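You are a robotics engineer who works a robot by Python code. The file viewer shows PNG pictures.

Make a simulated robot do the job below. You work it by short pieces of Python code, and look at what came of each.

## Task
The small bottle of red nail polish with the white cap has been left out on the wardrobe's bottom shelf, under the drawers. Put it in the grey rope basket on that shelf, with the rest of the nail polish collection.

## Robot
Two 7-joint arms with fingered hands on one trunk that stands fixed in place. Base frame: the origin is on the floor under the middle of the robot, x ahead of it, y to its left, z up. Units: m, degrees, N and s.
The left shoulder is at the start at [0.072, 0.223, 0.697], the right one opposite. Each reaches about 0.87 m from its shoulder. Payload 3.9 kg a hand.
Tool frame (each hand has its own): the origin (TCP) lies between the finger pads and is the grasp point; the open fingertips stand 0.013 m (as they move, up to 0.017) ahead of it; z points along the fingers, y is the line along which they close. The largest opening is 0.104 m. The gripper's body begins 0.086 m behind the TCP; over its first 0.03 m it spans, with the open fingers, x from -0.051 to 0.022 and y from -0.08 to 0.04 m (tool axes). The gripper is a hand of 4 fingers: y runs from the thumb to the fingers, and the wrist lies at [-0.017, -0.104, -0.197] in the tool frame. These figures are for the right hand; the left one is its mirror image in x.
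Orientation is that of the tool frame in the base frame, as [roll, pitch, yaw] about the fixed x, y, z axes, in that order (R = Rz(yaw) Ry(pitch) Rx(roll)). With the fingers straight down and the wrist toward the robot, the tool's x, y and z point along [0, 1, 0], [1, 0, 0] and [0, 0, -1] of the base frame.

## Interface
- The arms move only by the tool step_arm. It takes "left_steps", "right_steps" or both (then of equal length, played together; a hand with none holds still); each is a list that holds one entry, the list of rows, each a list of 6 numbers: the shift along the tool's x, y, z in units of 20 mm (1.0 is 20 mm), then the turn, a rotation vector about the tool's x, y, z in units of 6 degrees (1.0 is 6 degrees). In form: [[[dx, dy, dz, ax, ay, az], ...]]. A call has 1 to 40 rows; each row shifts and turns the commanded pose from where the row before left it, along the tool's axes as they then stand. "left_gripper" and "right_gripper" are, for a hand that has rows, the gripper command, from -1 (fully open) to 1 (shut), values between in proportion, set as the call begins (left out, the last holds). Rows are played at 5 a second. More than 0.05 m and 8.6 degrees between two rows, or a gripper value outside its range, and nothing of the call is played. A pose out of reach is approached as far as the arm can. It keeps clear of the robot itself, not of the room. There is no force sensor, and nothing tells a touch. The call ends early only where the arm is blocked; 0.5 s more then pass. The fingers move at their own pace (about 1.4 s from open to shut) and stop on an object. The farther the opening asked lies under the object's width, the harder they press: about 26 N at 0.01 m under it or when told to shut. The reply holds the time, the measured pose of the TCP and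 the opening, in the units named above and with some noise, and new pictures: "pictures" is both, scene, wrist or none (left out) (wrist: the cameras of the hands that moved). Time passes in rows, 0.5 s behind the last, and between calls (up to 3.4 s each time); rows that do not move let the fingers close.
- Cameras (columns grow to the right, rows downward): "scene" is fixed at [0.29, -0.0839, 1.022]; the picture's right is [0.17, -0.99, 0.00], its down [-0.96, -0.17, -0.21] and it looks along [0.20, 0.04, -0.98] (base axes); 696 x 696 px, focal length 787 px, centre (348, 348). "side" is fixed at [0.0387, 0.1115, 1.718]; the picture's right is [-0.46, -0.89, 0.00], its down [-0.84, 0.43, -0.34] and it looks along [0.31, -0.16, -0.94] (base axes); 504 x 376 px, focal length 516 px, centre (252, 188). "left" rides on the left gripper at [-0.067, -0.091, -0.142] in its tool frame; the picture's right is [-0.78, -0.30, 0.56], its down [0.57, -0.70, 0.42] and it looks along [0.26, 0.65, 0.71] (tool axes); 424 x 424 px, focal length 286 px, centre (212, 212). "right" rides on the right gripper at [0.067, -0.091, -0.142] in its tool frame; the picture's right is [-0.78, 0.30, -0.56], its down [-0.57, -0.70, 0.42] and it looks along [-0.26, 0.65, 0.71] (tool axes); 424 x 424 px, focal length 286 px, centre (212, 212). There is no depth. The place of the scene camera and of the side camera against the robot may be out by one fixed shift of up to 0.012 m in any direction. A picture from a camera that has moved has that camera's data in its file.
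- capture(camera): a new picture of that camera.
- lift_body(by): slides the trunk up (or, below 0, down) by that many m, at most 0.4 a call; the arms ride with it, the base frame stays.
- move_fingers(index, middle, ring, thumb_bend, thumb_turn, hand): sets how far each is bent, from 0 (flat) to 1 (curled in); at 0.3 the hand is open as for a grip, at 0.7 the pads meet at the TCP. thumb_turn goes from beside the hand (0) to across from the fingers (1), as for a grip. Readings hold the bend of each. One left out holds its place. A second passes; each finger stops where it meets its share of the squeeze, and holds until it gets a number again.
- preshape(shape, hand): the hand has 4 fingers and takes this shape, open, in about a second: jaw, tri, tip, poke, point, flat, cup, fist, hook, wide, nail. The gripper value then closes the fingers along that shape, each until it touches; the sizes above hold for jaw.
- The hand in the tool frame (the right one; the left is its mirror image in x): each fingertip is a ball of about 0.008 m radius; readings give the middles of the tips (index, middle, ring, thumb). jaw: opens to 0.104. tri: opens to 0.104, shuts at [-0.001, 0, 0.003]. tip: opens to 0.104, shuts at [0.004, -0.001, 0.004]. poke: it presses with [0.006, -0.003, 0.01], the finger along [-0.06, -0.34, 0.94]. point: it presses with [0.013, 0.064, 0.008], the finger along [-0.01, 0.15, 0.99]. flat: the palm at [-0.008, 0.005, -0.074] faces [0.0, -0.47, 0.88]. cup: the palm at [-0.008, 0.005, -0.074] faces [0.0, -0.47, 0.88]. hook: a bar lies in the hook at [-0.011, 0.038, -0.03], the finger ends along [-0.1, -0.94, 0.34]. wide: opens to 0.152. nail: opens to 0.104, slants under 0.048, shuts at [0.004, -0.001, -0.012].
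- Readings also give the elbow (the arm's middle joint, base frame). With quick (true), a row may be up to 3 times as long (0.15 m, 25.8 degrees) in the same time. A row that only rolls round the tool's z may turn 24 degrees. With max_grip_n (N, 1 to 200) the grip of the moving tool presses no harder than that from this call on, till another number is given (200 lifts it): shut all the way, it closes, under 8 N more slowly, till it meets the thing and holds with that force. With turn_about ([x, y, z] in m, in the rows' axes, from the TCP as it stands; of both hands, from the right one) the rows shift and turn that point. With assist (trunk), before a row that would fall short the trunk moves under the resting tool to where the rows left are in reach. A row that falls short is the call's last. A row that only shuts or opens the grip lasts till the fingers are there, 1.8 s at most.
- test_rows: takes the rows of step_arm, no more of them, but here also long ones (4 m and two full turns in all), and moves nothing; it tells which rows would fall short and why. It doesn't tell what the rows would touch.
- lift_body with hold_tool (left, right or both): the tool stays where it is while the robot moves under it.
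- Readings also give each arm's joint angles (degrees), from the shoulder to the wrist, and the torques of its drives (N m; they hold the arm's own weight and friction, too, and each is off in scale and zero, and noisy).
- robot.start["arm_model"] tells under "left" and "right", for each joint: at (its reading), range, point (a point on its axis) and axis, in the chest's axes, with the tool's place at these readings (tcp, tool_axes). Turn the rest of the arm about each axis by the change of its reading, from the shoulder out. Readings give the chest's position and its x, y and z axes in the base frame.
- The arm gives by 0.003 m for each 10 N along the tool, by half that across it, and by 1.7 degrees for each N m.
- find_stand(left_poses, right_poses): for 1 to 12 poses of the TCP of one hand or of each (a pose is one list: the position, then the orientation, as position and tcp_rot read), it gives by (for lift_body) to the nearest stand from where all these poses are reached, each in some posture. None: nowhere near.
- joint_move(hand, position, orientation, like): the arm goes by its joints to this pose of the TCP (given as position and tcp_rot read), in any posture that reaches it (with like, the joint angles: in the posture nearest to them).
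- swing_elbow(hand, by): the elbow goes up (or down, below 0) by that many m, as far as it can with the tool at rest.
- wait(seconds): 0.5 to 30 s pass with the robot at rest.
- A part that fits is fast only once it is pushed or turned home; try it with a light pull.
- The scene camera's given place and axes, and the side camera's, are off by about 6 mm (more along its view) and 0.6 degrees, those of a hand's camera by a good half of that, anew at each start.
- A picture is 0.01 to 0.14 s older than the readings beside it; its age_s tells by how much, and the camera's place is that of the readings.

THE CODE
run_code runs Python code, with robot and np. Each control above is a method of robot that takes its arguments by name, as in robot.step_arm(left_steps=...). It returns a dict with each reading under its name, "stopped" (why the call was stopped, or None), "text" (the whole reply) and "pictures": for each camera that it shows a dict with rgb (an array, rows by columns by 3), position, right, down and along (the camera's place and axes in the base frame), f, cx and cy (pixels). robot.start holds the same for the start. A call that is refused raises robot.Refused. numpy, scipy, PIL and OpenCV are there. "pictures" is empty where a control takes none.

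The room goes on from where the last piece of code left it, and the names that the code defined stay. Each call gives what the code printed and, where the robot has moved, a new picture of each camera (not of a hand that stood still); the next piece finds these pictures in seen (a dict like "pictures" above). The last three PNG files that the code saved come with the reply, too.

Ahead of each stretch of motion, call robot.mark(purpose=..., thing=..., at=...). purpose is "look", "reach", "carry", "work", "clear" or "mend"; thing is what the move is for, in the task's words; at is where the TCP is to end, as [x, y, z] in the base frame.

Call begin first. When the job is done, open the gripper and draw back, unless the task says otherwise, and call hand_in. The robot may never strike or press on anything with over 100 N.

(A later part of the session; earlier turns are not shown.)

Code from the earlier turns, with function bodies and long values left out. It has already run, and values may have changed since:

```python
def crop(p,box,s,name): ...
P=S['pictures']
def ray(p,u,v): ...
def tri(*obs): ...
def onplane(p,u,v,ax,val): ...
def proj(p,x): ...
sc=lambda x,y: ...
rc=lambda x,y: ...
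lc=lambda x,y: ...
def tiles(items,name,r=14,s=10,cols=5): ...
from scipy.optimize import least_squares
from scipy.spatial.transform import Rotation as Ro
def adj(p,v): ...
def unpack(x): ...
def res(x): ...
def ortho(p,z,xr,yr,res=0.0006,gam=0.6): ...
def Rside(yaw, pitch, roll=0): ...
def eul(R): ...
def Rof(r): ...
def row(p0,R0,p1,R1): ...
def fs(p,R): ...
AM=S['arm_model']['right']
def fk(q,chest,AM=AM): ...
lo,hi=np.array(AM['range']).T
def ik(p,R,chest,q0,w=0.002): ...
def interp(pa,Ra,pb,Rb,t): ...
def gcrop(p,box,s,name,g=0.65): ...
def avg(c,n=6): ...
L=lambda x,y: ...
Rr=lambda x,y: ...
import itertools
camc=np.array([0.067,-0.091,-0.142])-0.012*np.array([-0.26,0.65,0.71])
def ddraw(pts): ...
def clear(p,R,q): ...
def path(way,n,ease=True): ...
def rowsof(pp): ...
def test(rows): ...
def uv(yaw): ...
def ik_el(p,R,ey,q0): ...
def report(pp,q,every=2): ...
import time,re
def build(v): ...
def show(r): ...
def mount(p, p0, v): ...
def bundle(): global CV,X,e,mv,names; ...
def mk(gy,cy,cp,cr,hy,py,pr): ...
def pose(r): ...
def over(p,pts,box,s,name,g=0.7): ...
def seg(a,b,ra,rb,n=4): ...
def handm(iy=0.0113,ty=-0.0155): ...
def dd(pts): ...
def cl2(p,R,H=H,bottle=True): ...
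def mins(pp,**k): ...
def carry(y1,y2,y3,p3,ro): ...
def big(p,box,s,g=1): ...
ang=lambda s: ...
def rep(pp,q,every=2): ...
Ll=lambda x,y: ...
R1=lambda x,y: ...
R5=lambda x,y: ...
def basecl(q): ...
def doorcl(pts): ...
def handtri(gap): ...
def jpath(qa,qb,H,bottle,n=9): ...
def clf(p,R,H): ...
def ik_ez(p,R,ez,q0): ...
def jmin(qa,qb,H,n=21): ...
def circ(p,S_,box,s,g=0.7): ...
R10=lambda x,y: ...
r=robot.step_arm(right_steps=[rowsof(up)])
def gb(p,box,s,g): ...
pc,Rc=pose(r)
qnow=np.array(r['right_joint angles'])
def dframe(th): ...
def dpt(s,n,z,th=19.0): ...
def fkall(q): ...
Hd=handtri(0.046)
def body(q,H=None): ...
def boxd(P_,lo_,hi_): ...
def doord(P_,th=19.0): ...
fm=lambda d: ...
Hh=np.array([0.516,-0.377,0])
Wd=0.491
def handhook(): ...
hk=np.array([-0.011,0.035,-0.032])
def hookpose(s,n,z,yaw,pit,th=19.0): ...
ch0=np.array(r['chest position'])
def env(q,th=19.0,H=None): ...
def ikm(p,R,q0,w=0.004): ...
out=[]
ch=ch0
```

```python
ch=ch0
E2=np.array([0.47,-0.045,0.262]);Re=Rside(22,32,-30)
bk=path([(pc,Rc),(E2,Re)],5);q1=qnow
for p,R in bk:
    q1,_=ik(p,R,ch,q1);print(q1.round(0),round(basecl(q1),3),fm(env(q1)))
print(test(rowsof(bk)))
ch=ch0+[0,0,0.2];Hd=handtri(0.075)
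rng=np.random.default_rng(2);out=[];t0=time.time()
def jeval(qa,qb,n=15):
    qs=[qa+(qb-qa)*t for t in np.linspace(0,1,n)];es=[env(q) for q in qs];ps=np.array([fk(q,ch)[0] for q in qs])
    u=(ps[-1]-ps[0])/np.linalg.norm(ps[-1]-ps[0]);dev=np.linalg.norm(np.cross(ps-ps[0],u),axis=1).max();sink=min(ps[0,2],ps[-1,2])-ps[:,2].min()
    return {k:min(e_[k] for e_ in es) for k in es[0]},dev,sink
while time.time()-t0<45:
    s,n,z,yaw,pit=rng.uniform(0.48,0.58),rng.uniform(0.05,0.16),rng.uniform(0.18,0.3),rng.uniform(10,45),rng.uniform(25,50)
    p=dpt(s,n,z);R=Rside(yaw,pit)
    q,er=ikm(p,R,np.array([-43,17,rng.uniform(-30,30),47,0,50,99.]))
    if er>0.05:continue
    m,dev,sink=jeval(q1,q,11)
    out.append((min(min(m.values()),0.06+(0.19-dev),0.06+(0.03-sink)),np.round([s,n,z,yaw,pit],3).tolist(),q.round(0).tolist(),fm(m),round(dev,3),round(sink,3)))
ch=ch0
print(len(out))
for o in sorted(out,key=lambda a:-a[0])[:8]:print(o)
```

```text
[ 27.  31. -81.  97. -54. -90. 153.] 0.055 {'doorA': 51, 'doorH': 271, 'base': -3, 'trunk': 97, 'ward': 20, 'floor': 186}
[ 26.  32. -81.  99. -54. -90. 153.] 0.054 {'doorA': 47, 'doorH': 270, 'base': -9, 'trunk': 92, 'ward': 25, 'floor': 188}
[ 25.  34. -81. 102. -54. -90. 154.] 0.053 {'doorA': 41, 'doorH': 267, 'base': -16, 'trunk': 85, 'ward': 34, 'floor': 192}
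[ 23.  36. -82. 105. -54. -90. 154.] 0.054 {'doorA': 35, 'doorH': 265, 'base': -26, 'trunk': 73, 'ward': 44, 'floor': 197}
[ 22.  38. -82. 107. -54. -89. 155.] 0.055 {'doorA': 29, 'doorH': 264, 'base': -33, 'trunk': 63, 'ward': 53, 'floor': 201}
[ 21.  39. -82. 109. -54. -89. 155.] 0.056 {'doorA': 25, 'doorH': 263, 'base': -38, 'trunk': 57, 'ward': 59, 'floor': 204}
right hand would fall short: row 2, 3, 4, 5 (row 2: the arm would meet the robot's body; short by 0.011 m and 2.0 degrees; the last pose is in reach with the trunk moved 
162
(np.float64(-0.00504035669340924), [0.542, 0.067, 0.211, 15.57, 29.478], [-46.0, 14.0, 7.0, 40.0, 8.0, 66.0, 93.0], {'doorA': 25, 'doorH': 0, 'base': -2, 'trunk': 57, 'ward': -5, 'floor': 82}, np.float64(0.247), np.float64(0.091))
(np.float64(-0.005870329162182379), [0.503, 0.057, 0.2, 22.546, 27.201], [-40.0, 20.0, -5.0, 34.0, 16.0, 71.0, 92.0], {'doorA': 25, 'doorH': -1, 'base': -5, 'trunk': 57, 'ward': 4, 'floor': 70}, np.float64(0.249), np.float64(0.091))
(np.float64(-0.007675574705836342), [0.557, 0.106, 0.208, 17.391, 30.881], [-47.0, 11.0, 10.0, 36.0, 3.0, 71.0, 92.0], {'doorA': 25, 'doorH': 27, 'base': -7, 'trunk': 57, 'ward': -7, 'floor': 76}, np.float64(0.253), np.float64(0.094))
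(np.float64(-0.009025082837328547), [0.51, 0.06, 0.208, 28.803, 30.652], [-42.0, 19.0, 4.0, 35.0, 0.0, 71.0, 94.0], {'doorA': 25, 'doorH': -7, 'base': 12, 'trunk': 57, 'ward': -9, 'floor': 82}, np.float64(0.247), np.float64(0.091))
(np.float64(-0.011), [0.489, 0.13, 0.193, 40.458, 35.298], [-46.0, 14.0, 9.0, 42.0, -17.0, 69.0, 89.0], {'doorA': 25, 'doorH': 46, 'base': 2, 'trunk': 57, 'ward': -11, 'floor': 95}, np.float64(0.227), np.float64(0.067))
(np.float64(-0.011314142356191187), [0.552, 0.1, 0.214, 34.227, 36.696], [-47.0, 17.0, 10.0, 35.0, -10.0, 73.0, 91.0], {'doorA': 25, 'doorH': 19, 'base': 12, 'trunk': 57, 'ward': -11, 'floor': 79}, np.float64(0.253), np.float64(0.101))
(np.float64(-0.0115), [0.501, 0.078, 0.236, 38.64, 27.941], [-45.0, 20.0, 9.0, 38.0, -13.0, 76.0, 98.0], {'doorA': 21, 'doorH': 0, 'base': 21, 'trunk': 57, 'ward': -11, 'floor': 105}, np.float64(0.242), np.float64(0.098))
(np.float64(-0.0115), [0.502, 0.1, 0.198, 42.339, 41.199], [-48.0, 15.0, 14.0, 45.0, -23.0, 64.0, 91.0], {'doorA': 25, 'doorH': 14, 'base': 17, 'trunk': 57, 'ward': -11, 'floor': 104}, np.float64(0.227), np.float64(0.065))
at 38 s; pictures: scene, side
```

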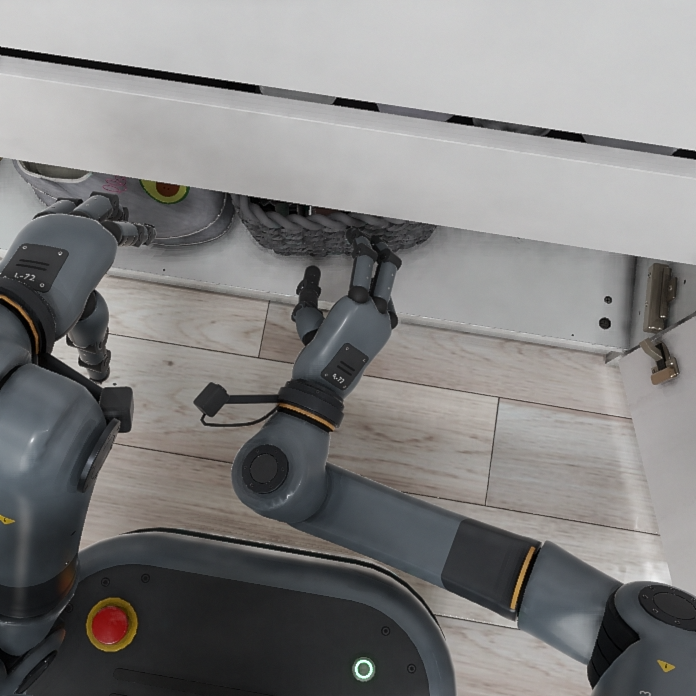

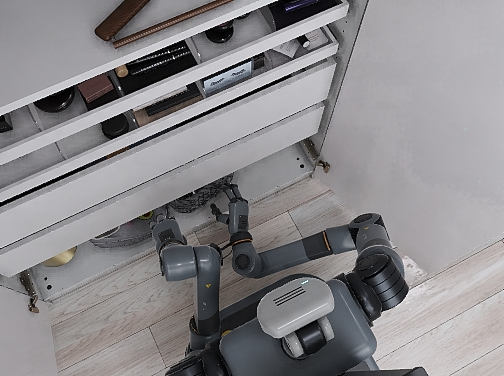

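```python
rng=np.random.default_rng(3);out=[];t0=time.time();Hd=handtri(0.046)
while time.time()-t0<50:
    ch=ch0
    p1=np.array([rng.uniform(0.38,0.47),rng.uniform(-0.29,-0.2),rng.uniform(0.2,0.27)]);y1,t1=rng.uniform(25,55),rng.uniform(45,65)
    qa=ik_el(p1,Rside(y1,t1),rng.uniform(-0.335,-0.30),np.array([-25,22,-24,124,-28,-56,102.]))
    if np.minimum(qa-lo,hi-qa).min()<8:continue
    ch=ch0+[0,0,0.2]
    s,n,z,yaw,pit=rng.uniform(0.5,0.56),rng.uniform(0.07,0.14),rng.uniform(0.19,0.28),rng.uniform(15,40),rng.uniform(30,48)
    qb,er=ikm(dpt(s,n,z),Rside(yaw,pit),np.array([-43,17,rng.uniform(-20,30),47,0,50,99.]))
    if er>0.05:continue
    m,dev,sink=jeval(qa,qb,11)
    out.append((round(min(min(m.values()),0.05+(0.18-dev),0.05+(0.03-sink)),3),np.r_[p1,y1,t1].round(3).tolist(),np.round([s,n,z,yaw,pit],3).tolist(),qa.round(0),qb.round(0),fm(m),round(dev,3),round(sink,3)))
ch=ch0
print(len(out));out.sort(key=lambda a:-a[0])
for o in out[:6]:
    m,dev,sink=jeval(qnow,o[3]);print(o,'\n   leg1',fm(m),round(dev,3),round(sink,3),[round(basecl(qnow+(o[3]-qnow)*t),3) for t in np.linspace(0,1,7)])
```

```text
140
(np.float64(0.025), [0.44, -0.222, 0.266, 36.697, 52.79], [0.542, 0.125, 0.2, 23.119, 30.994], array([-28.,  24., -25., 135., -26., -62.,  99.]), array([-46.,  14.,   1.,  35.,   7.,  73.,  89.]), {'doorA': 77, 'doorH': 32, 'base': 69, 'trunk': 30, 'ward': 25, 'floor': 123}, np.float64(0.182), np.float64(0.049)) 
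   leg1 {'doorA': 51, 'doorH': 98, 'base': -13, 'trunk': 24, 'ward': 20, 'floor': 186} 0.025 0.023 [np.float64(0.055), np.float64(0.052), np.float64(0.055), np.float64(0.062), np.float64(0.073), np.float64(0.088), np.float64(0.106)]
(np.float64(0.005), [0.396, -0.233, 0.218, 26.992, 64.982], [0.508, 0.104, 0.19, 34.733, 31.353], array([-27.,  26., -32., 132., -33., -78., 108.]), array([-40.,  21., -11.,  28.,  11.,  76.,  87.]), {'doorA': 78, 'doorH': 36, 'base': 40, 'trunk': 12, 'ward': 63, 'floor': 87}, np.float64(0.197), np.float64(0.075)) 
   leg1 {'doorA': 51, 'doorH': 105, 'base': -19, 'trunk': 9, 'ward': 20, 'floor': 186} 0.02 0.002 [np.float64(0.055), np.float64(0.05), np.float64(0.051), np.float64(0.057), np.float64(0.066), np.float64(0.08), np.float64(0.098)]
(np.float64(0.005), [0.444, -0.242, 0.246, 31.894, 54.981], [0.517, 0.09, 0.205, 25.403, 31.138], array([-26.,  26., -25., 131., -27., -65., 105.]), array([-47.,  16.,   3.,  41.,   3.,  68.,  91.]), {'doorA': 54, 'doorH': 5, 'base': 88, 'trunk': 41, 'ward': 6, 'floor': 135}, np.float64(0.164), np.float64(0.043)) 
   leg1 {'doorA': 51, 'doorH': 80, 'base': -13, 'trunk': 34, 'ward': 20, 'floor': 186} 0.023 0.01 [np.float64(0.055), np.float64(0.051), np.float64(0.054), np.float64(0.06), np.float64(0.072), np.float64(0.088), np.float64(0.108)]
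(np.float64(-0.002), [0.404, -0.223, 0.225, 36.83, 56.393], [0.548, 0.113, 0.195, 29.164, 37.889], array([-35.,  26., -28., 133., -32., -58., 103.]), array([-46.,  12.,  14.,  35., -12.,  70.,  90.]), {'doorA': 50, 'doorH': -2, 'base': 90, 'trunk': 19, 'ward': 28, 'floor': 132}, np.float64(0.162), np.float64(0.039)) 
   leg1 {'doorA': 51, 'doorH': 113, 'base': -22, 'trunk': 2, 'ward': 20, 'floor': 186} 0.037 0.01 [np.float64(0.055), np.float64(0.048), np.float64(0.048), np.float64(0.055), np.float64(0.067), np.float64(0.084), np.float64(0.108)]
(np.float64(-0.003), [0.408, -0.21, 0.202, 29.031, 50.892], [0.536, 0.099, 0.227, 36.035, 33.909], array([-34.,  23., -31., 125., -44., -55., 120.]), array([-47.,  14.,  20.,  38., -23.,  75.,  97.]), {'doorA': 42, 'doorH': -2, 'base': 77, 'trunk': 2, 'ward': 38, 'floor': 143}, np.float64(0.157), np.float64(0.06)) 
   leg1 {'doorA': 51, 'doorH': 121, 'base': -29, 'trunk': -8, 'ward': 20, 'floor': 183} 0.034 0.0 [np.float64(0.055), np.float64(0.044), np.float64(0.042), np.float64(0.043), np.float64(0.05), np.float64(0.062), np.float64(0.079)]
(np.float64(-0.004), [0.45, -0.249, 0.24, 32.701, 56.141], [0.533, 0.073, 0.198, 31.41, 37.71], array([-26.,  24., -23., 130., -25., -64., 101.]), array([-46.,  22.,  -1.,  38.,   5.,  66.,  88.]), {'doorA': 46, 'doorH': -3, 'base': 85, 'trunk': 45, 'ward': 4, 'floor': 122}, np.float64(0.169), np.float64(0.051)) 
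   leg1 {'doorA': 51, 'doorH': 72, 'base': -12, 'trunk': 34, 'ward': 20, 'floor': 186} 0.023 0.007 [np.float64(0.055), np.float64(0.051), np.float64(0.054), np.float64(0.059), np.float64(0.07), np.float64(0.085), np.float64(0.103)]
at 38 s; pictures: none, as the robot has not moved
```

```python
def sim(pp,q,th=19.0,pr=0):
    es=[];qs=[]
    for i,(p,R) in enumerate(pp):
        q,er=ik(p,R,ch,q);es.append(env(q,th));qs.append(q)
        if pr and (i%pr==0 or i==len(pp)-1):print(i,p.round(3),q.round(0),round(er,2),fk(q,ch)[2][3].round(2),fm(es[-1]))
    qs=np.array(qs);return q,{k:min(e_[k] for e_ in es) for k in es[0]},np.minimum(qs-lo,hi-qs).min(),np.abs(np.diff(qs,axis=0)).max()
ch=ch0
for p1,y1,t1,ey in[([0.47,-0.24,0.27],35,52,-0.34),([0.47,-0.26,0.27],40,52,-0.345),([0.46,-0.26,0.28],45,55,-0.345)]:
    ch=ch0;R1_=Rside(y1,t1);qa=ik_el(np.array(p1),R1_,ey,np.array([-25,22,-24,124,-28,-56,102.]))
    m,dev,sink=jeval(qnow,qa);print('leg1',p1,qa.round(0),fm(m))
    ch=ch0+[0,0,0.2];pa=np.array(p1)+[0,0,0.2];print(' lifted',fm(env(qa)))
    l2=path([(pa,R1_),([0.27,-0.32,0.31],Rside(y1,48)),([0.09,-0.385,0.235],Rside(30,40)),(dpt(Wd+0.05,0.06,0.215),Rside(23,34)),(dpt(Wd+0.04,-0.009,0.215),Rside(19,32))],26)
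    q,m,mg,st=sim(l2,qa,pr=3);print(' leg2',fm(m),mg,st)
ch=ch0
```

```text
leg1 [0.47, -0.24, 0.27] [-22.  27. -23. 132. -21. -64. 102.] {'doorA': 51, 'doorH': 73, 'base': -8, 'trunk': 47, 'ward': 20, 'floor': 186}
 lifted {'doorA': 124, 'doorH': 73, 'base': 247, 'trunk': 60, 'ward': 30, 'floor': 451}
0 [ 0.47 -0.24  0.47] [-22.  27. -23. 132. -21. -64. 102.] 0.0 [-0.02 -0.34  0.55] {'doorA': 124, 'doorH': 73, 'base': 247, 'trunk': 60, 'ward': 30, 'floor': 451}
3 [ 0.431 -0.257  0.436] [-33.  28. -21. 131. -25. -53. 106.] 0.0 [-0.07 -0.34  0.57] {'doorA': 148, 'doorH': 69, 'base': 238, 'trunk': 55, 'ward': 25, 'floor': 416}
6 [ 0.377 -0.281  0.389] [-46.  26. -17. 127. -33. -36. 111.] 0.0 [-0.13 -0.32  0.6 ] {'doorA': 142, 'doorH': 65, 'base': 179, 'trunk': 52, 'ward': 36, 'floor': 369}
9 [ 0.31  -0.307  0.337] [-56.  15. -10. 117. -42. -13. 113.] 0.0 [-0.17 -0.26  0.63] {'doorA': 138, 'doorH': 62, 'base': 118, 'trunk': 49, 'ward': 90, 'floor': 317}
12 [ 0.232 -0.331  0.288] [-62.  -0.   0. 106. -42.  10. 105.] 0.0 [-0.18 -0.18  0.63] {'doorA': 142, 'doorH': 64, 'base': 99, 'trunk': -11, 'ward': 168, 'floor': 268}
15 [ 0.146 -0.36   0.251] [-62.  -4.   9.  91. -33.  30.  98.] 0.0 [-0.17 -0.17  0.63] {'doorA': 150, 'doorH': 66, 'base': 84, 'trunk': -22, 'ward': 257, 'floor': 230}
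18 [ 0.052 -0.407  0.227] [-58.   1.  16.  71. -23.  48.  95.] 0.0 [-0.17 -0.2   0.62] {'doorA': 186, 'doorH': 53, 'base': 101, 'trunk': 8, 'ward': 355, 'floor': 205}
21 [-0.011 -0.47   0.217] [-50.  10.  19.  47. -15.  63.  96.] 0.0 [-0.15 -0.25  0.6 ] {'doorA': 221, 'doorH': 39, 'base': 139, 'trunk': 63, 'ward': 404, 'floor': 191}
24 [-0.003 -0.529  0.215] [-41.  16.  19.  33.  -9.  67. 100.] 0.0 [-0.11 -0.3   0.58] {'doorA': 203, 'doorH': 30, 'base': 176, 'trunk': 105, 'ward': 390, 'floor': 188}
26 [ 0.017 -0.558  0.215] [-37.  19.  19.  29.  -8.  66. 102.] 0.0 [-0.09 -0.31  0.57] {'doorA': 180, 'doorH': 29, 'base': 192, 'trunk': 123, 'ward': 383, 'floor': 188}
 leg2 {'doorA': 124, 'doorH': 27, 'base': 84, 'trunk': -24, 'ward': 23, 'floor': 188} 3.847680666319178 8.30198874993109
leg1 [0.47, -0.26, 0.27] [-25.  28. -17. 133. -12. -58.  93.] {'doorA': 51, 'doorH': 51, 'base': -6, 'trunk': 56, 'ward': 6, 'floor': 186}
 lifted {'doorA': 119, 'doorH': 51, 'base': 258, 'trunk': 78, 'ward': 6, 'floor': 451}
0 [ 0.47 -0.26  0.47] [-25.  28. -17. 133. -12. -58.  93.] 0.0 [-0.03 -0.34  0.55] {'doorA': 119, 'doorH': 51, 'base': 258, 'trunk': 78, 'ward': 6, 'floor': 451}
3 [ 0.431 -0.272  0.435] [-35.  27. -16. 132. -16. -47.  95.] 0.0 [-0.08 -0.33  0.57] {'doorA': 119, 'doorH': 52, 'base': 245, 'trunk': 70, 'ward': 10, 'floor': 416}
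6 [ 0.375 -0.289  0.387] [-47.  24. -13. 128. -21. -31.  96.] 0.0 [-0.13 -0.31  0.6 ] {'doorA': 118, 'doorH': 53, 'base': 180, 'trunk': 65, 'ward': 30, 'floor': 368}
9 [ 0.307 -0.31   0.335] [-56.  17.  -9. 119. -24. -11.  94.] 0.0 [-0.17 -0.27  0.63] {'doorA': 120, 'doorH': 56, 'base': 119, 'trunk': 59, 'ward': 89, 'floor': 315}
12 [ 0.23  -0.331  0.287] [-62.   8.  -4. 108. -23.   8.  89.] 0.0 [-0.19 -0.22  0.64] {'doorA': 131, 'doorH': 63, 'base': 100, 'trunk': 20, 'ward': 168, 'floor': 267}
15 [ 0.144 -0.36   0.25 ] [-64.   4.   2.  93. -16.  26.  86.] 0.0 [-0.19 -0.2   0.64] {'doorA': 148, 'doorH': 66, 'base': 89, 'trunk': 5, 'ward': 259, 'floor': 230}
18 [ 0.05  -0.408  0.227] [-61.   8.   6.  74.  -8.  45.  87.] 0.0 [-0.18 -0.22  0.64] {'doorA': 187, 'doorH': 52, 'base': 101, 'trunk': 31, 'ward': 356, 'floor': 204}
21 [-0.011 -0.471  0.216] [-52.  15.   7.  50.   0.  61.  91.] 0.0 [-0.16 -0.27  0.61] {'doorA': 221, 'doorH': 39, 'base': 144, 'trunk': 78, 'ward': 405, 'floor': 191}
24 [-0.003 -0.529  0.215] [-44.  20.   7.  36.   5.  65.  96.] 0.0 [-0.12 -0.31  0.59] {'doorA': 202, 'doorH': 30, 'base': 181, 'trunk': 115, 'ward': 392, 'floor': 188}
26 [ 0.017 -0.558  0.215] [-40.  22.   7.  33.   6.  65.  98.] 0.0 [-0.1  -0.32  0.58] {'doorA': 180, 'doorH': 29, 'base': 199, 'trunk': 131, 'ward': 386, 'floor': 188}
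 leg2 {'doorA': 118, 'doorH': 27, 'base': 88, 'trunk': 5, 'ward': 6, 'floor': 188} 2.4008284793946686 8.184590447610553
leg1 [0.46, -0.26, 0.28] [-25.  28. -14. 136.  -6. -61.  84.] {'doorA': 51, 'doorH': 51, 'base': -5, 'trunk': 57, 'ward': 5, 'floor': 186}
 lifted {'doorA': 112, 'doorH': 51, 'base': 264, 'trunk': 80, 'ward': 5, 'floor': 461}
0 [ 0.46 -0.26  0.48] [-25.  28. -14. 136.  -6. -61.  84.] 0.0 [-0.03 -0.35  0.55] {'doorA': 112, 'doorH': 51, 'base': 264, 'trunk': 80, 'ward': 5, 'floor': 461}
3 [ 0.423 -0.272  0.442] [-36.  27. -13. 135.  -8. -48.  84.] 0.0 [-0.09 -0.33  0.58] {'doorA': 109, 'doorH': 50, 'base': 246, 'trunk': 74, 'ward': 12, 'floor': 423}
6 [ 0.371 -0.29   0.391] [-47.  25. -11. 130.  -9. -31.  82.] 0.0 [-0.14 -0.32  0.61] {'doorA': 105, 'doorH': 49, 'base': 180, 'trunk': 73, 'ward': 31, 'floor': 372}
9 [ 0.306 -0.31   0.336] [-56.  21.  -9. 121.  -9. -11.  80.] 0.0 [-0.17 -0.29  0.63] {'doorA': 104, 'doorH': 51, 'base': 120, 'trunk': 81, 'ward': 88, 'floor': 316}
12 [ 0.23  -0.331  0.286] [-62.  15.  -6. 109.  -7.   7.  77.] 0.0 [-0.19 -0.25  0.65] {'doorA': 119, 'doorH': 59, 'base': 102, 'trunk': 50, 'ward': 166, 'floor': 266}
15 [ 0.143 -0.36   0.25 ] [-64.  10.  -3.  96.  -1.  24.  75.] 0.0 [-0.19 -0.23  0.65] {'doorA': 145, 'doorH': 65, 'base': 95, 'trunk': 30, 'ward': 258, 'floor': 229}
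18 [ 0.05  -0.408  0.227] [-62.  14.  -1.  76.   6.  43.  79.] 0.0 [-0.19 -0.25  0.65] {'doorA': 187, 'doorH': 52, 'base': 102, 'trunk': 52, 'ward': 357, 'floor': 204}
21 [-0.011 -0.471  0.217] [-54.  20.  -3.  52.  12.  60.  86.] 0.0 [-0.16 -0.29  0.62] {'doorA': 221, 'doorH': 39, 'base': 145, 'trunk': 94, 'ward': 406, 'floor': 191}
24 [-0.003 -0.529  0.215] [-45.  24.  -3.  39.  17.  65.  92.] 0.0 [-0.13 -0.32  0.6 ] {'doorA': 198, 'doorH': 30, 'base': 184, 'trunk': 127, 'ward': 393, 'floor': 188}
26 [ 0.017 -0.558  0.215] [-41.  26.  -3.  36.  18.  64.  95.] 0.0 [-0.11 -0.33  0.59] {'doorA': 178, 'doorH': 29, 'base': 204, 'trunk': 141, 'ward': 387, 'floor': 188}
 leg2 {'doorA': 103, 'doorH': 27, 'base': 92, 'trunk': 30, 'ward': 5, 'floor': 188} 1.5977746964860273 8.210913263670967
at 38 s; pictures: none, as the robot has not moved
```

```python
ch=ch0
for p1,y1,t1,ey in[([0.47,-0.235,0.30],33,50,-0.345),([0.475,-0.235,0.29],33,46,-0.35),([0.465,-0.235,0.29],35,55,-0.355)]:
    R1_=Rside(y1,t1);qa=ik_el(np.array(p1),R1_,ey,np.array([-25,22,-24,124,-28,-56,102.]))
    print('leg1',p1,qa.round(0),fm(jeval(qnow,qa,25)[0]),[fm(env(qnow+(qa-qnow)*t))['base'] for t in np.linspace(0,1,9)])
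p1=np.array([0.47,-0.235,0.30]);R1_=Rside(33,50);qa=ik_el(p1,R1_,-0.345,np.array([-25,22,-24,124,-28,-56,102.]))
for dz,zp,zd,ym in[(0.2,0.17,0.22,45),(0.25,0.2,0.27,45),(0.25,0.2,0.27,35),(0.3,0.23,0.32,45)]:
    ch=ch0+[0,0,dz];pa=p1+[0,0,dz]
    l2=path([(pa,R1_),([0.37,-0.275,(zp+pa[2])/2-0.04],Rside(ym,50)),([0.22,-0.335,zp+0.02],Rside(ym,48)),([0.08,-0.40,(zp+zd)/2],Rside(33,42)),(dpt(Wd+0.05,0.06,zd-0.005),Rside(23,35)),(dpt(Wd+0.04,-0.009,zd),Rside(19,33))],28)
    print(dz,zp,zd,ym);q,m,mg,st=sim(l2,qa,pr=4);print(' leg2',fm(m),mg,st)
ch=ch0
```

```text
leg1 [0.47, -0.235, 0.3] [-21.  28. -23. 136. -22. -69. 105.] {'doorA': 51, 'doorH': 78, 'base': -7, 'trunk': 48, 'ward': 20, 'floor': 186} [-3, -7, -2, 5, 14, 25, 39, 55, 73]
leg1 [0.475, -0.235, 0.29] [-23.  29. -23. 133. -24. -61. 110.] {'doorA': 51, 'doorH': 76, 'base': -8, 'trunk': 49, 'ward': 20, 'floor': 186} [-3, -8, -6, 0, 9, 20, 32, 46, 65]
leg1 [0.465, -0.235, 0.29] [-19.  30. -24. 136. -19. -73. 102.] {'doorA': 51, 'doorH': 80, 'base': -6, 'trunk': 54, 'ward': 20, 'floor': 186} [-3, -6, -1, 6, 16, 28, 42, 59, 78]
0.2 0.17 0.22 45
0 [ 0.47  -0.235  0.5  ] [-21.  28. -23. 136. -22. -69. 105.] 0.0 [-0.01 -0.34  0.55] {'doorA': 117, 'doorH': 78, 'base': 254, 'trunk': 58, 'ward': 33, 'floor': 461}
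4 [ 0.443 -0.246  0.427] [-30.  30. -23. 128. -25. -50. 108.] 0.0 [-0.06 -0.35  0.57] {'doorA': 134, 'doorH': 76, 'base': 225, 'trunk': 60, 'ward': 34, 'floor': 408}
8 [ 0.394 -0.266  0.328] [-39.  27. -19. 113. -34. -25. 112.] 0.0 [-0.1  -0.33  0.58] {'doorA': 128, 'doorH': 67, 'base': 131, 'trunk': 67, 'ward': 31, 'floor': 309}
12 [ 0.305 -0.301  0.232] [-45.  11.  -6.  93. -41.   6. 103.] 0.0 [-0.13 -0.25  0.58] {'doorA': 111, 'doorH': 59, 'base': 72, 'trunk': 49, 'ward': 91, 'floor': 212}
16 [ 0.187 -0.349  0.185] [-49.   3.   6.  78. -33.  28.  91.] 0.0 [-0.14 -0.22  0.59] {'doorA': 115, 'doorH': 56, 'base': 76, 'trunk': 22, 'ward': 208, 'floor': 165}
20 [ 0.063 -0.41   0.198] [-53.   4.  14.  65. -22.  47.  91.] 0.0 [-0.16 -0.22  0.6 ] {'doorA': 167, 'doorH': 46, 'base': 103, 'trunk': 26, 'ward': 341, 'floor': 177}
24 [-0.015 -0.49   0.214] [-48.  12.  18.  43. -11.  64.  96.] 0.0 [-0.14 -0.27  0.59] {'doorA': 219, 'doorH': 38, 'base': 152, 'trunk': 78, 'ward': 400, 'floor': 189}
28 [ 0.017 -0.558  0.22 ] [-41.  18.  19.  36.  -7.  63. 102.] 0.0 [-0.11 -0.31  0.58] {'doorA': 179, 'doorH': 29, 'base': 194, 'trunk': 118, 'ward': 388, 'floor': 193}
 leg2 {'doorA': 110, 'doorH': 27, 'base': 69, 'trunk': 18, 'ward': 28, 'floor': 165} 8.157097097902493 7.900511447986416
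0.25 0.2 0.27 45
0 [ 0.47  -0.235  0.55 ] [-21.  28. -23. 136. -22. -69. 105.] 0.0 [-0.01 -0.34  0.6 ] {'doorA': 117, 'doorH': 78, 'base': 301, 'trunk': 58, 'ward': 33, 'floor': 511}
4 [ 0.443 -0.246  0.476] [-30.  30. -23. 128. -26. -50. 109.] 0.0 [-0.06 -0.35  0.62] {'doorA': 134, 'doorH': 76, 'base': 274, 'trunk': 59, 'ward': 34, 'floor': 457}
8 [ 0.395 -0.265  0.374] [-38.  26. -19. 112. -35. -25. 113.] 0.0 [-0.1  -0.33  0.63] {'doorA': 128, 'doorH': 67, 'base': 175, 'trunk': 66, 'ward': 31, 'floor': 354}
12 [ 0.309 -0.299  0.268] [-43.   9.  -5.  90. -41.   7. 102.] 0.0 [-0.12 -0.25  0.62] {'doorA': 112, 'doorH': 59, 'base': 78, 'trunk': 42, 'ward': 87, 'floor': 248}
16 [ 0.191 -0.347  0.216] [-46.   2.   7.  73. -33.  30.  90.] 0.0 [-0.12 -0.22  0.63] {'doorA': 115, 'doorH': 56, 'base': 87, 'trunk': 21, 'ward': 204, 'floor': 197}
20 [ 0.066 -0.408  0.239] [-52.   3.  15.  63. -23.  47.  91.] 0.0 [-0.15 -0.22  0.65] {'doorA': 166, 'doorH': 46, 'base': 117, 'trunk': 26, 'ward': 338, 'floor': 218}
24 [-0.015 -0.488  0.264] [-47.  12.  19.  42. -12.  64.  97.] 0.0 [-0.14 -0.27  0.64] {'doorA': 219, 'doorH': 38, 'base': 173, 'trunk': 76, 'ward': 400, 'floor': 239}
28 [ 0.017 -0.558  0.27 ] [-40.  18.  20.  35.  -9.  63. 102.] 0.0 [-0.11 -0.31  0.63] {'doorA': 179, 'doorH': 29, 'base': 219, 'trunk': 117, 'ward': 388, 'floor': 243}
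 leg2 {'doorA': 110, 'doorH': 27, 'base': 77, 'trunk': 19, 'ward': 28, 'floor': 197} 8.157097097902493 8.223844375271089
0.25 0.2 0.27 35
0 [ 0.47  -0.235  0.55 ] [-21.  28. -23. 136. -22. -69. 105.] 0.0 [-0.01 -0.34  0.6 ] {'doorA': 117, 'doorH': 78, 'base': 301, 'trunk': 58, 'ward': 33, 'floor': 511}
4 [ 0.443 -0.246  0.476] [-30.  28. -24. 128. -29. -53. 111.] 0.0 [-0.06 -0.34  0.61] {'doorA': 141, 'doorH': 77, 'base': 273, 'trunk': 50, 'ward': 35, 'floor': 457}
8 [ 0.395 -0.265  0.374] [-38.  22. -20. 111. -44. -31. 122.] 0.0 [-0.1  -0.31  0.62] {'doorA': 152, 'doorH': 74, 'base': 167, 'trunk': 46, 'ward': 34, 'floor': 354}
12 [ 0.309 -0.299  0.268] [-44. -10.   6.  89. -62.   9. 111.] 0.0 [-0.1  -0.16  0.62] {'doorA': 147, 'doorH': 69, 'base': 73, 'trunk': -40, 'ward': 93, 'floor': 248}
16 [ 0.191 -0.347  0.216] [-43. -11.  22.  73. -50.  32.  97.] 0.0 [-0.1  -0.16  0.62] {'doorA': 138, 'doorH': 62, 'base': 65, 'trunk': -32, 'ward': 209, 'floor': 196}
20 [ 0.066 -0.408  0.239] [-47.  -3.  28.  60. -40.  53.  98.] 0.0 [-0.13 -0.2   0.63] {'doorA': 165, 'doorH': 46, 'base': 119, 'trunk': 7, 'ward': 338, 'floor': 218}
24 [-0.015 -0.488  0.264] [-43.   8.  33.  39. -29.  67. 101.] 0.0 [-0.12 -0.26  0.63] {'doorA': 219, 'doorH': 38, 'base': 171, 'trunk': 65, 'ward': 396, 'floor': 239}
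28 [ 0.017 -0.558  0.27 ] [-37.  15.  35.  32. -25.  66. 106.] 0.0 [-0.1  -0.3   0.62] {'doorA': 179, 'doorH': 29, 'base': 216, 'trunk': 109, 'ward': 384, 'floor': 243}
 leg2 {'doorA': 117, 'doorH': 27, 'base': 56, 'trunk': -49, 'ward': 30, 'floor': 196} 8.157097097902493 13.639394462717256
0.3 0.23 0.32 45
0 [ 0.47  -0.235  0.6  ] [-21.  28. -23. 136. -22. -69. 105.] 0.0 [-0.01 -0.34  0.65] {'doorA': 117, 'doorH': 78, 'base': 348, 'trunk': 58, 'ward': 33, 'floor': 561}
4 [ 0.444 -0.246  0.525] [-30.  30. -23. 128. -26. -50. 109.] 0.0 [-0.06 -0.35  0.67] {'doorA': 134, 'doorH': 76, 'base': 323, 'trunk': 59, 'ward': 35, 'floor': 505}
8 [ 0.397 -0.264  0.419] [-38.  25. -19. 111. -36. -24. 113.] 0.0 [-0.1  -0.32  0.68] {'doorA': 129, 'doorH': 68, 'base': 210, 'trunk': 66, 'ward': 30, 'floor': 400}
12 [ 0.312 -0.298  0.305] [-41.   7.  -4.  86. -42.   9. 101.] 0.0 [-0.11 -0.24  0.66] {'doorA': 112, 'doorH': 60, 'base': 95, 'trunk': 36, 'ward': 84, 'floor': 285}
16 [ 0.195 -0.345  0.247] [-42.   2.   9.  67. -33.  32.  88.] 0.0 [-0.11 -0.22  0.66] {'doorA': 114, 'doorH': 56, 'base': 104, 'trunk': 21, 'ward': 200, 'floor': 228}
20 [ 0.068 -0.407  0.279] [-50.   3.  16.  60. -23.  48.  90.] 0.0 [-0.14 -0.22  0.69] {'doorA': 164, 'doorH': 47, 'base': 139, 'trunk': 27, 'ward': 336, 'floor': 259}
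24 [-0.015 -0.487  0.313] [-47.  11.  20.  42. -14.  64.  97.] 0.0 [-0.14 -0.27  0.69] {'doorA': 220, 'doorH': 38, 'base': 195, 'trunk': 75, 'ward': 400, 'floor': 288}
28 [ 0.017 -0.558  0.32 ] [-40.  18.  21.  35. -10.  63. 103.] 0.0 [-0.11 -0.3   0.68] {'doorA': 179, 'doorH': 29, 'base': 245, 'trunk': 117, 'ward': 388, 'floor': 293}
 leg2 {'doorA': 110, 'doorH': 27, 'base': 84, 'trunk': 20, 'ward': 28, 'floor': 228} 8.157097097902493 8.5747520479674
at 38 s; pictures: none, as the robot has not moved
```

```python
ch=ch0
p1=np.array([0.465,-0.232,0.29]);R1_=Rside(37,55);qa=ik_el(p1,R1_,-0.355,np.array([-25,22,-24,124,-28,-56,102.]))
m=jeval(qnow,qa,25)[0];print(qa.round(0),fm(m));assert m['ward']>0.018 and m['doorA']>0.04
robot.mark(purpose='clear',thing='grey rope basket',at=p1.tolist())
r=robot.joint_move(hand='right',position=p1.tolist(),orientation=eul(R1_),like=qa.tolist());show(r)
qn=np.array(r['right_joint angles'])
if r['stopped'] is None and np.abs(qn-qa).max()<12:
    robot.mark(purpose='mend',thing='wardrobe door that the elbow pushed farther open',at=(p1+[0,0,0.2]).tolist())
    r=robot.lift_body(by=0.2);show(r)
```

```text
[-19.  30. -24. 136. -18. -71. 100.] {'doorA': 51, 'doorH': 82, 'base': -6, 'trunk': 54, 'ward': 20, 'floor': 186}
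None {'time': 40.5, 'right_position': [0.4655, -0.2323, 0.2905], 'right_tcp_rot': [-179.8, -35.1, 36.8], 'right_finger_gap': 0.0453, 'right_shape': 'tri', 'right_bend': [0.53, 0.53, 0.95, 0.53, 1.0], 'right_fingertips': [[0.0103, 0.0301, 0.004], [-0.0111, 0.0307, 0.0035], [-0.0301, -0.0075, -0.0534], [-0.0001, -0.0316, 0.0031]], 'right_joint angles': [-18.9, 32.7, -24.6, 136.3, -17.2, -71.7, 102.4], 'right_joint torques': [4.54, 2.57, 3.36, 7.41, -1.47, 0.47, 0.03], 'right_elbow': [-0.0029, -0.3662, 0.3522], 'chest position': [0.0001, 0.001, 0.5967]}
None {'time': 43.5, 'right_position': [0.4653, -0.2324, 0.489], 'right_tcp_rot': [180.0, -35.0, 36.7], 'right_finger_gap': 0.0453, 'right_shape': 'tri', 'right_bend': [0.53, 0.53, 0.95, 0.53, 1.0], 'right_fingertips': [[0.0103, 0.0301, 0.004], [-0.0111, 0.0307, 0.0035], [-0.0301, -0.0075, -0.0534], [-0.0001, -0.0316, 0.0031]], 'right_joint angles': [-18.9, 32.2, -24.5, 136.3, -17.4, -71.9, 102.0], 'right_joint torques': [4.52, 2.28, 3.57, 8.05, -1.35, 0.47, -0.05], 'right_elbow': [-0.0026, -0.3647, 0.554], 'chest position': [0.0002, 0.0001, 0.7963]}
at 44 s; pictures: scene, right, left, side
```

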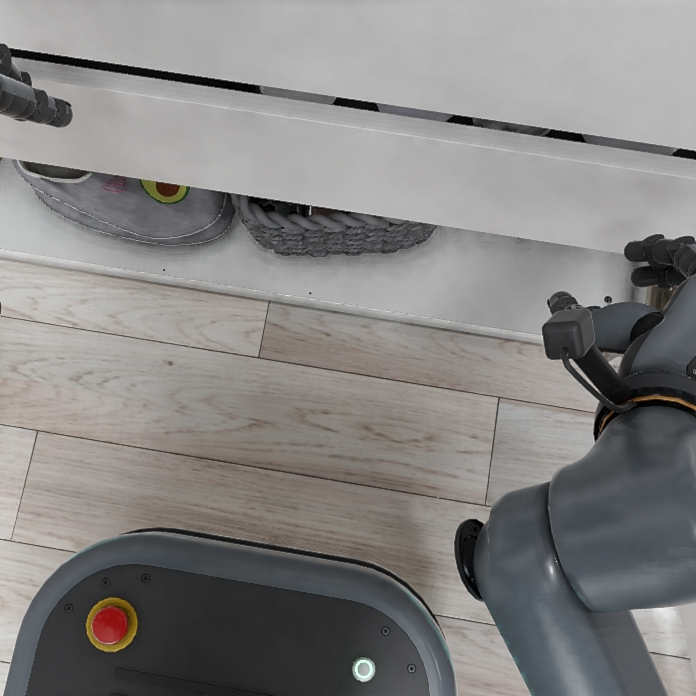

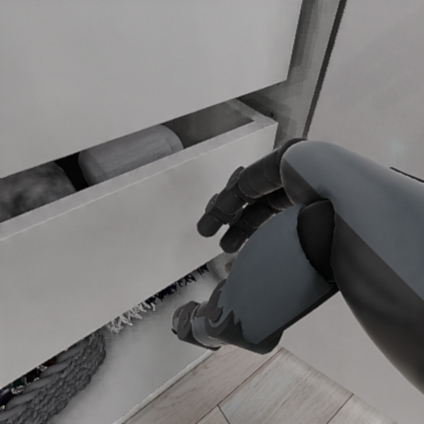

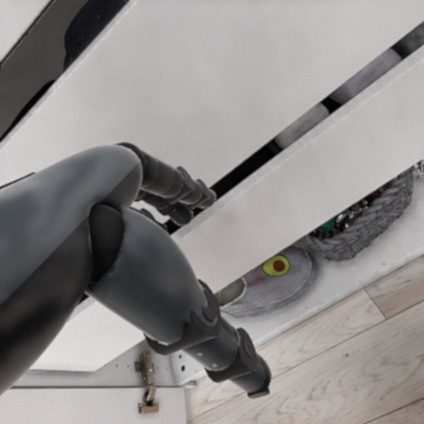

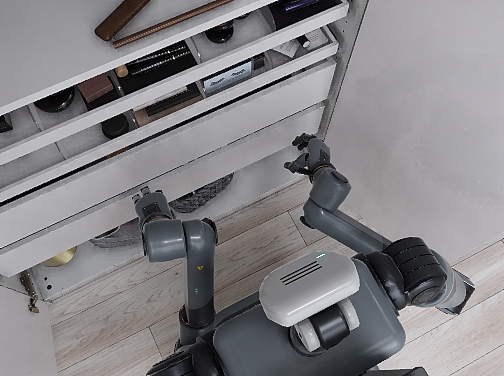

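```python
pc,Rc=pose(r);qnow=np.array(r['right_joint angles']);ch=np.array(r['chest position']);Hd=handtri(0.06)
def leg2(ym,zp=0.175,zd=0.225):
    return path([(pc,Rc),([0.365,-0.268,0.30],Rside(ym,52)),([0.22,-0.33,zp+0.02],Rside(ym,48)),([0.075,-0.395,(zp+zd)/2],Rside(36,42)),(dpt(Wd+0.055,0.06,zd-0.005),Rside(24,35)),(dpt(Wd+0.045,-0.009,zd),Rside(19,33))],26)
for ym in(45,52):
    l2=leg2(ym);q,m,mg,st=sim(l2,qnow,pr=5);print(ym,fm(m),round(mg),round(st),test(rowsof(l2)))
l2=leg2(52)
for ez in(0.59,0.64,0.70):
    qs=ik_ez(pc,Rc,ez,qnow+[0,10,0,0,0,0,0]);q,m,mg,st=sim(l2,qs);print('swung',qs.round(0),fk(qs,ch)[2][3].round(2),fm(m))
```

```text
0 [ 0.465 -0.232  0.489] [-19.  32. -24. 136. -17. -72. 102.] 0.0 [-0.   -0.36  0.55] {'doorA': 95, 'doorH': 80, 'base': 264, 'trunk': 67, 'ward': 31, 'floor': 467}
5 [ 0.42  -0.247  0.387] [-33.  33. -24. 125. -27. -45. 109.] 0.0 [-0.07 -0.36  0.58] {'doorA': 131, 'doorH': 79, 'base': 193, 'trunk': 59, 'ward': 35, 'floor': 368}
10 [ 0.324 -0.286  0.256] [-46.  14. -10. 100. -44.  -3. 109.] 0.0 [-0.13 -0.27  0.58] {'doorA': 124, 'doorH': 69, 'base': 67, 'trunk': 59, 'ward': 73, 'floor': 236}
15 [ 0.171 -0.35   0.189] [-51.   3.   7.  78. -34.  31.  92.] 0.0 [-0.15 -0.21  0.59] {'doorA': 119, 'doorH': 60, 'base': 78, 'trunk': 19, 'ward': 221, 'floor': 169}
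20 [ 0.01  -0.44   0.211] [-53.   8.  16.  56. -19.  58.  94.] 0.0 [-0.16 -0.24  0.61] {'doorA': 203, 'doorH': 37, 'base': 129, 'trunk': 49, 'ward': 393, 'floor': 188}
25 [ 0.002 -0.545  0.224] [-43.  17.  20.  38.  -9.  64. 102.] 0.0 [-0.12 -0.3   0.58] {'doorA': 195, 'doorH': 33, 'base': 189, 'trunk': 109, 'ward': 393, 'floor': 198}
26 [ 0.012 -0.56   0.225] [-42.  18.  20.  37.  -9.  63. 103.] 0.0 [-0.12 -0.3   0.58] {'doorA': 183, 'doorH': 37, 'base': 197, 'trunk': 117, 'ward': 390, 'floor': 198}
45 {'doorA': 95, 'doorH': 33, 'base': 63, 'trunk': 19, 'ward': 31, 'floor': 169} 8 10 every row is in reach
0 [ 0.465 -0.232  0.489] [-19.  32. -24. 136. -17. -72. 102.] 0.0 [-0.   -0.36  0.55] {'doorA': 95, 'doorH': 80, 'base': 264, 'trunk': 67, 'ward': 31, 'floor': 467}
5 [ 0.42  -0.247  0.387] [-33.  35. -23. 125. -23. -42. 105.] 0.0 [-0.07 -0.37  0.59] {'doorA': 123, 'doorH': 75, 'base': 196, 'trunk': 68, 'ward': 36, 'floor': 368}
10 [ 0.324 -0.286  0.256] [-44.  24. -14. 100. -32.  -1. 100.] 0.0 [-0.12 -0.31  0.59] {'doorA': 100, 'doorH': 62, 'base': 70, 'trunk': 98, 'ward': 70, 'floor': 236}
15 [ 0.171 -0.35   0.189] [-51.  11.  -0.  79. -23.  30.  86.] 0.0 [-0.15 -0.25  0.6 ] {'doorA': 105, 'doorH': 55, 'base': 91, 'trunk': 54, 'ward': 218, 'floor': 169}
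20 [ 0.01  -0.44   0.211] [-55.  12.   9.  58.  -8.  55.  89.] 0.0 [-0.17 -0.25  0.62] {'doorA': 204, 'doorH': 37, 'base': 130, 'trunk': 60, 'ward': 393, 'floor': 188}
25 [ 0.002 -0.545  0.224] [-45.  20.  11.  40.   1.  62.  98.] 0.0 [-0.13 -0.31  0.59] {'doorA': 195, 'doorH': 33, 'base': 194, 'trunk': 117, 'ward': 394, 'floor': 198}
26 [ 0.012 -0.56   0.225] [-44.  21.  12.  39.   1.  61. 100.] 0.0 [-0.12 -0.31  0.59] {'doorA': 183, 'doorH': 37, 'base': 202, 'trunk': 124, 'ward': 392, 'floor': 198}
52 {'doorA': 92, 'doorH': 33, 'base': 68, 'trunk': 42, 'ward': 31, 'floor': 169} 8 9 every row is in reach
swung [-15.  47. -29. 137. -14. -73. 115.] [ 0.02 -0.42  0.59] {'doorA': 33, 'doorH': 33, 'base': 68, 'trunk': 23, 'ward': 31, 'floor': 169}
swung [ -9.  61. -35. 138. -10. -73. 129.] [ 0.05 -0.47  0.64] {'doorA': -20, 'doorH': 33, 'base': 68, 'trunk': 6, 'ward': 31, 'floor': 169}
swung [  1.  75. -47. 139.  -7. -72. 143.] [ 0.09 -0.5   0.7 ] {'doorA': -60, 'doorH': 33, 'base': 64, 'trunk': 0, 'ward': 31, 'floor': 179}
at 44 s; pictures: scene, side
```

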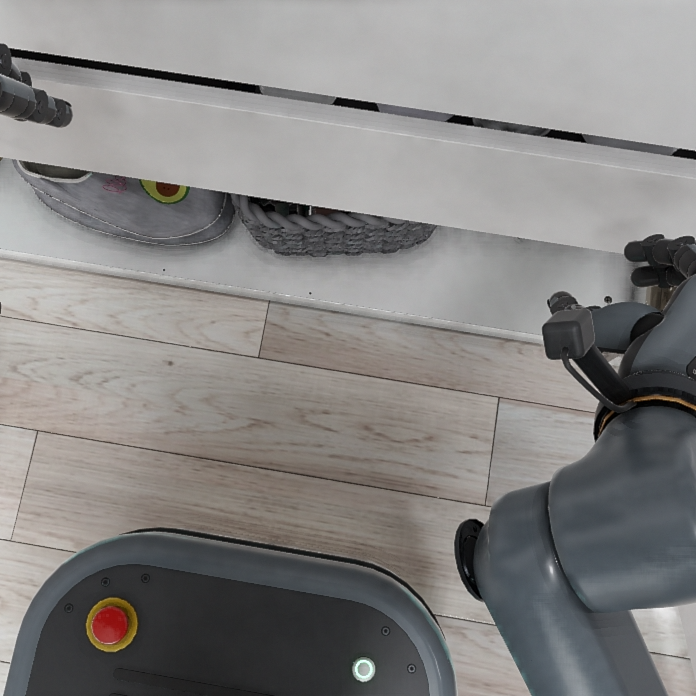

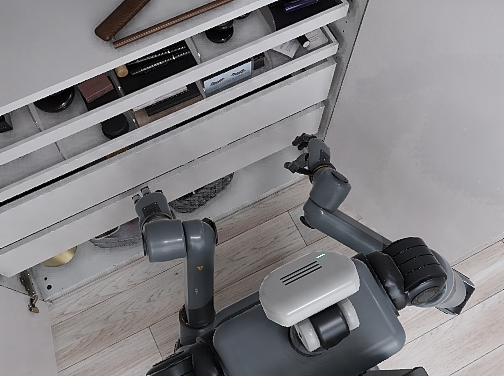

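```python
cands=[]
for p,yw,pt in[([0.27,-0.30,0.215],52,50),([0.24,-0.31,0.20],52,50),([0.22,-0.315,0.20],50,50),([0.19,-0.33,0.19],50,48),([0.16,-0.34,0.19],50,50)]:
    R=Rside(yw,pt);qb=ik_el(np.array(p),R,-0.29,np.array([-48,18,-7,88,-25,20,92.]))
    m,dev,sink=jeval(qnow,qb,21);print(p,qb.round(0),fm(m),round(dev,3),round(sink,3))
    l3=path([(np.array(p),R),([0.07,-0.395,0.2],Rside(37,42)),(dpt(Wd+0.055,0.06,0.22),Rside(24,35)),(dpt(Wd+0.045,-0.009,0.225),Rside(19,33))],14)
    q,m3,mg,st=sim(l3,qb);print('    rows',fm(m3),round(mg),round(st),q.round(0))
    for ey in(-0.36,-0.42):
        qs=ik_el(np.array(p),R,ey,qb+[0,10,-10,0,0,0,0]);print('    swung',ey,fm(sim(l3,qs)[1])['doorA'],end='')
    print()
```

```text
[0.27, -0.3, 0.215] [-48.  20. -13. 101.  21.   1.  45.] {'doorA': 95, 'doorH': 67, 'base': 54, 'trunk': 67, 'ward': 31, 'floor': 195} 0.058 0.0
    rows {'doorA': 109, 'doorH': 33, 'base': 66, 'trunk': 81, 'ward': 118, 'floor': 178} 8 8 [-47.  35. -19.  48.  41.  61.  86.]
    swung -0.36 78    swung -0.42 95
[0.24, -0.31, 0.2] [-49.  20. -13.  94.   5.  10.  62.] {'doorA': 95, 'doorH': 67, 'base': 59, 'trunk': 67, 'ward': 29, 'floor': 180} 0.064 0.0
    rows {'doorA': 109, 'doorH': 33, 'base': 75, 'trunk': 81, 'ward': 147, 'floor': 176} 8 7 [-47.  30.  -9.  46.  28.  60.  90.]
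    swung -0.36 110    swung -0.42 98
[0.22, -0.315, 0.2] [-52.  21. -13.  96.  16.  10.  52.] {'doorA': 95, 'doorH': 71, 'base': 50, 'trunk': 67, 'ward': 31, 'floor': 180} 0.07 0.0
    rows {'doorA': 117, 'doorH': 33, 'base': 79, 'trunk': 82, 'ward': 167, 'floor': 177} 8 7 [-47.  33. -15.  47.  36.  61.  88.]
    swung -0.36 117    swung -0.42 103
[0.19, -0.33, 0.19] [-52.  20. -12.  87.   3.  20.  67.] {'doorA': 94, 'doorH': 61, 'base': 64, 'trunk': 67, 'ward': 26, 'floor': 170} 0.081 0.0
    rows {'doorA': 110, 'doorH': 33, 'base': 80, 'trunk': 82, 'ward': 197, 'floor': 170} 8 6 [-47.  29.  -7.  45.  25.  60.  92.]
    swung -0.36 110    swung -0.42 104
[0.16, -0.34, 0.19] [-55.  21. -11.  87.   3.  22.  65.] {'doorA': 94, 'doorH': 61, 'base': 64, 'trunk': 67, 'ward': 27, 'floor': 170} 0.087 0.0
    rows {'doorA': 113, 'doorH': 33, 'base': 88, 'trunk': 85, 'ward': 227, 'floor': 170} 8 6 [-47.  29.  -7.  45.  25.  60.  91.]
    swung -0.36 113    swung -0.42 112
at 44 s; pictures: none, as the robot has not moved
```

```python
p=np.array([0.16,-0.34,0.19]);R=Rside(50,50);qb=ik_el(p,R,-0.29,np.array([-48,18,-7,88,-25,20,92.]))
A_=dpt(Wd+0.045,-0.009,0.225);Ra_=Rside(19,33)
robot.mark(purpose='mend',thing='wardrobe door that the elbow pushed farther open',at=A_.round(3).tolist())
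r=robot.joint_move(hand='right',position=p.tolist(),orientation=eul(R),like=qb.tolist());show(r)
pc,Rc=pose(r);qnow=np.array(r['right_joint angles']);ch=np.array(r['chest position'])
l3=path([(pc,Rc),([0.07,-0.395,0.2],Rside(37,42)),(dpt(Wd+0.055,0.06,0.22),Rside(24,35)),(A_,Ra_)],14)
q,m3,mg,st=sim(l3,qnow);t=test(rowsof(l3));print(fm(m3),mg,st,t)
if r['stopped'] is None and t.startswith('every') and min(m3.values())>0.028:
    r=robot.step_arm(right_steps=[rowsof(l3)],right_gripper=-0.15);show(r)
    P13=avg('right');C13=mount(P13,P['right'],mv[18:24])
    over(C13,[dpt(Wd,n,z) for n in(0,-0.019) for z in(0.075,0.12,0.17,0.225,0.28,0.33)],(0,0,424,424),2.5,'a.png',0.7)
```

```text
None {'time': 46.1, 'right_position': [0.1592, -0.3401, 0.19], 'right_tcp_rot': [-179.9, -40.0, 50.1], 'right_finger_gap': 0.0453, 'right_shape': 'tri', 'right_bend': [0.53, 0.53, 0.95, 0.53, 1.0], 'right_fingertips': [[0.0103, 0.0301, 0.004], [-0.0111, 0.0307, 0.0035], [-0.0301, -0.0075, -0.0534], [-0.0001, -0.0316, 0.0031]], 'right_joint angles': [-54.7, 22.2, -12.2, 87.5, 6.3, 21.5, 62.8], 'right_joint torques': [-6.6, 3.91, 2.8, 3.7, -0.52, 0.93, -0.05], 'right_elbow': [-0.1671, -0.2974, 0.6303], 'chest position': [0.0004, -0.0011, 0.7975]}
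{'doorA': 113, 'doorH': 33, 'base': 89, 'trunk': 90, 'ward': 228, 'floor': 170} 7.815480604779047 5.7978981716684075 every row is in reach
None {'time': 49.2, 'right_position': [0.0122, -0.5596, 0.2262], 'right_tcp_rot': [179.7, -57.2, 19.1], 'right_finger_gap': 0.0574, 'right_shape': 'tri', 'right_bend': [0.47, 0.47, 0.95, 0.48, 1.0], 'right_fingertips': [[0.0094, 0.0368, 0.0037], [-0.011, 0.0366, 0.004], [-0.0301, -0.0075, -0.0534], [-0.0003, -0.038, 0.003]], 'right_joint angles': [-47.3, 29.5, -8.5, 46.1, 27.3, 60.1, 90.4], 'right_joint torques': [-9.2, 8.15, 3.63, -1.06, 0.25, 0.88, -0.11], 'right_elbow': [-0.1322, -0.3388, 0.6169], "right joints allow a turn about the tool's z of": [80.0, -10.0], 'chest position': [0.0006, 0.0001, 0.7954]}
at 49 s; pictures: scene, right, side, a.png
```

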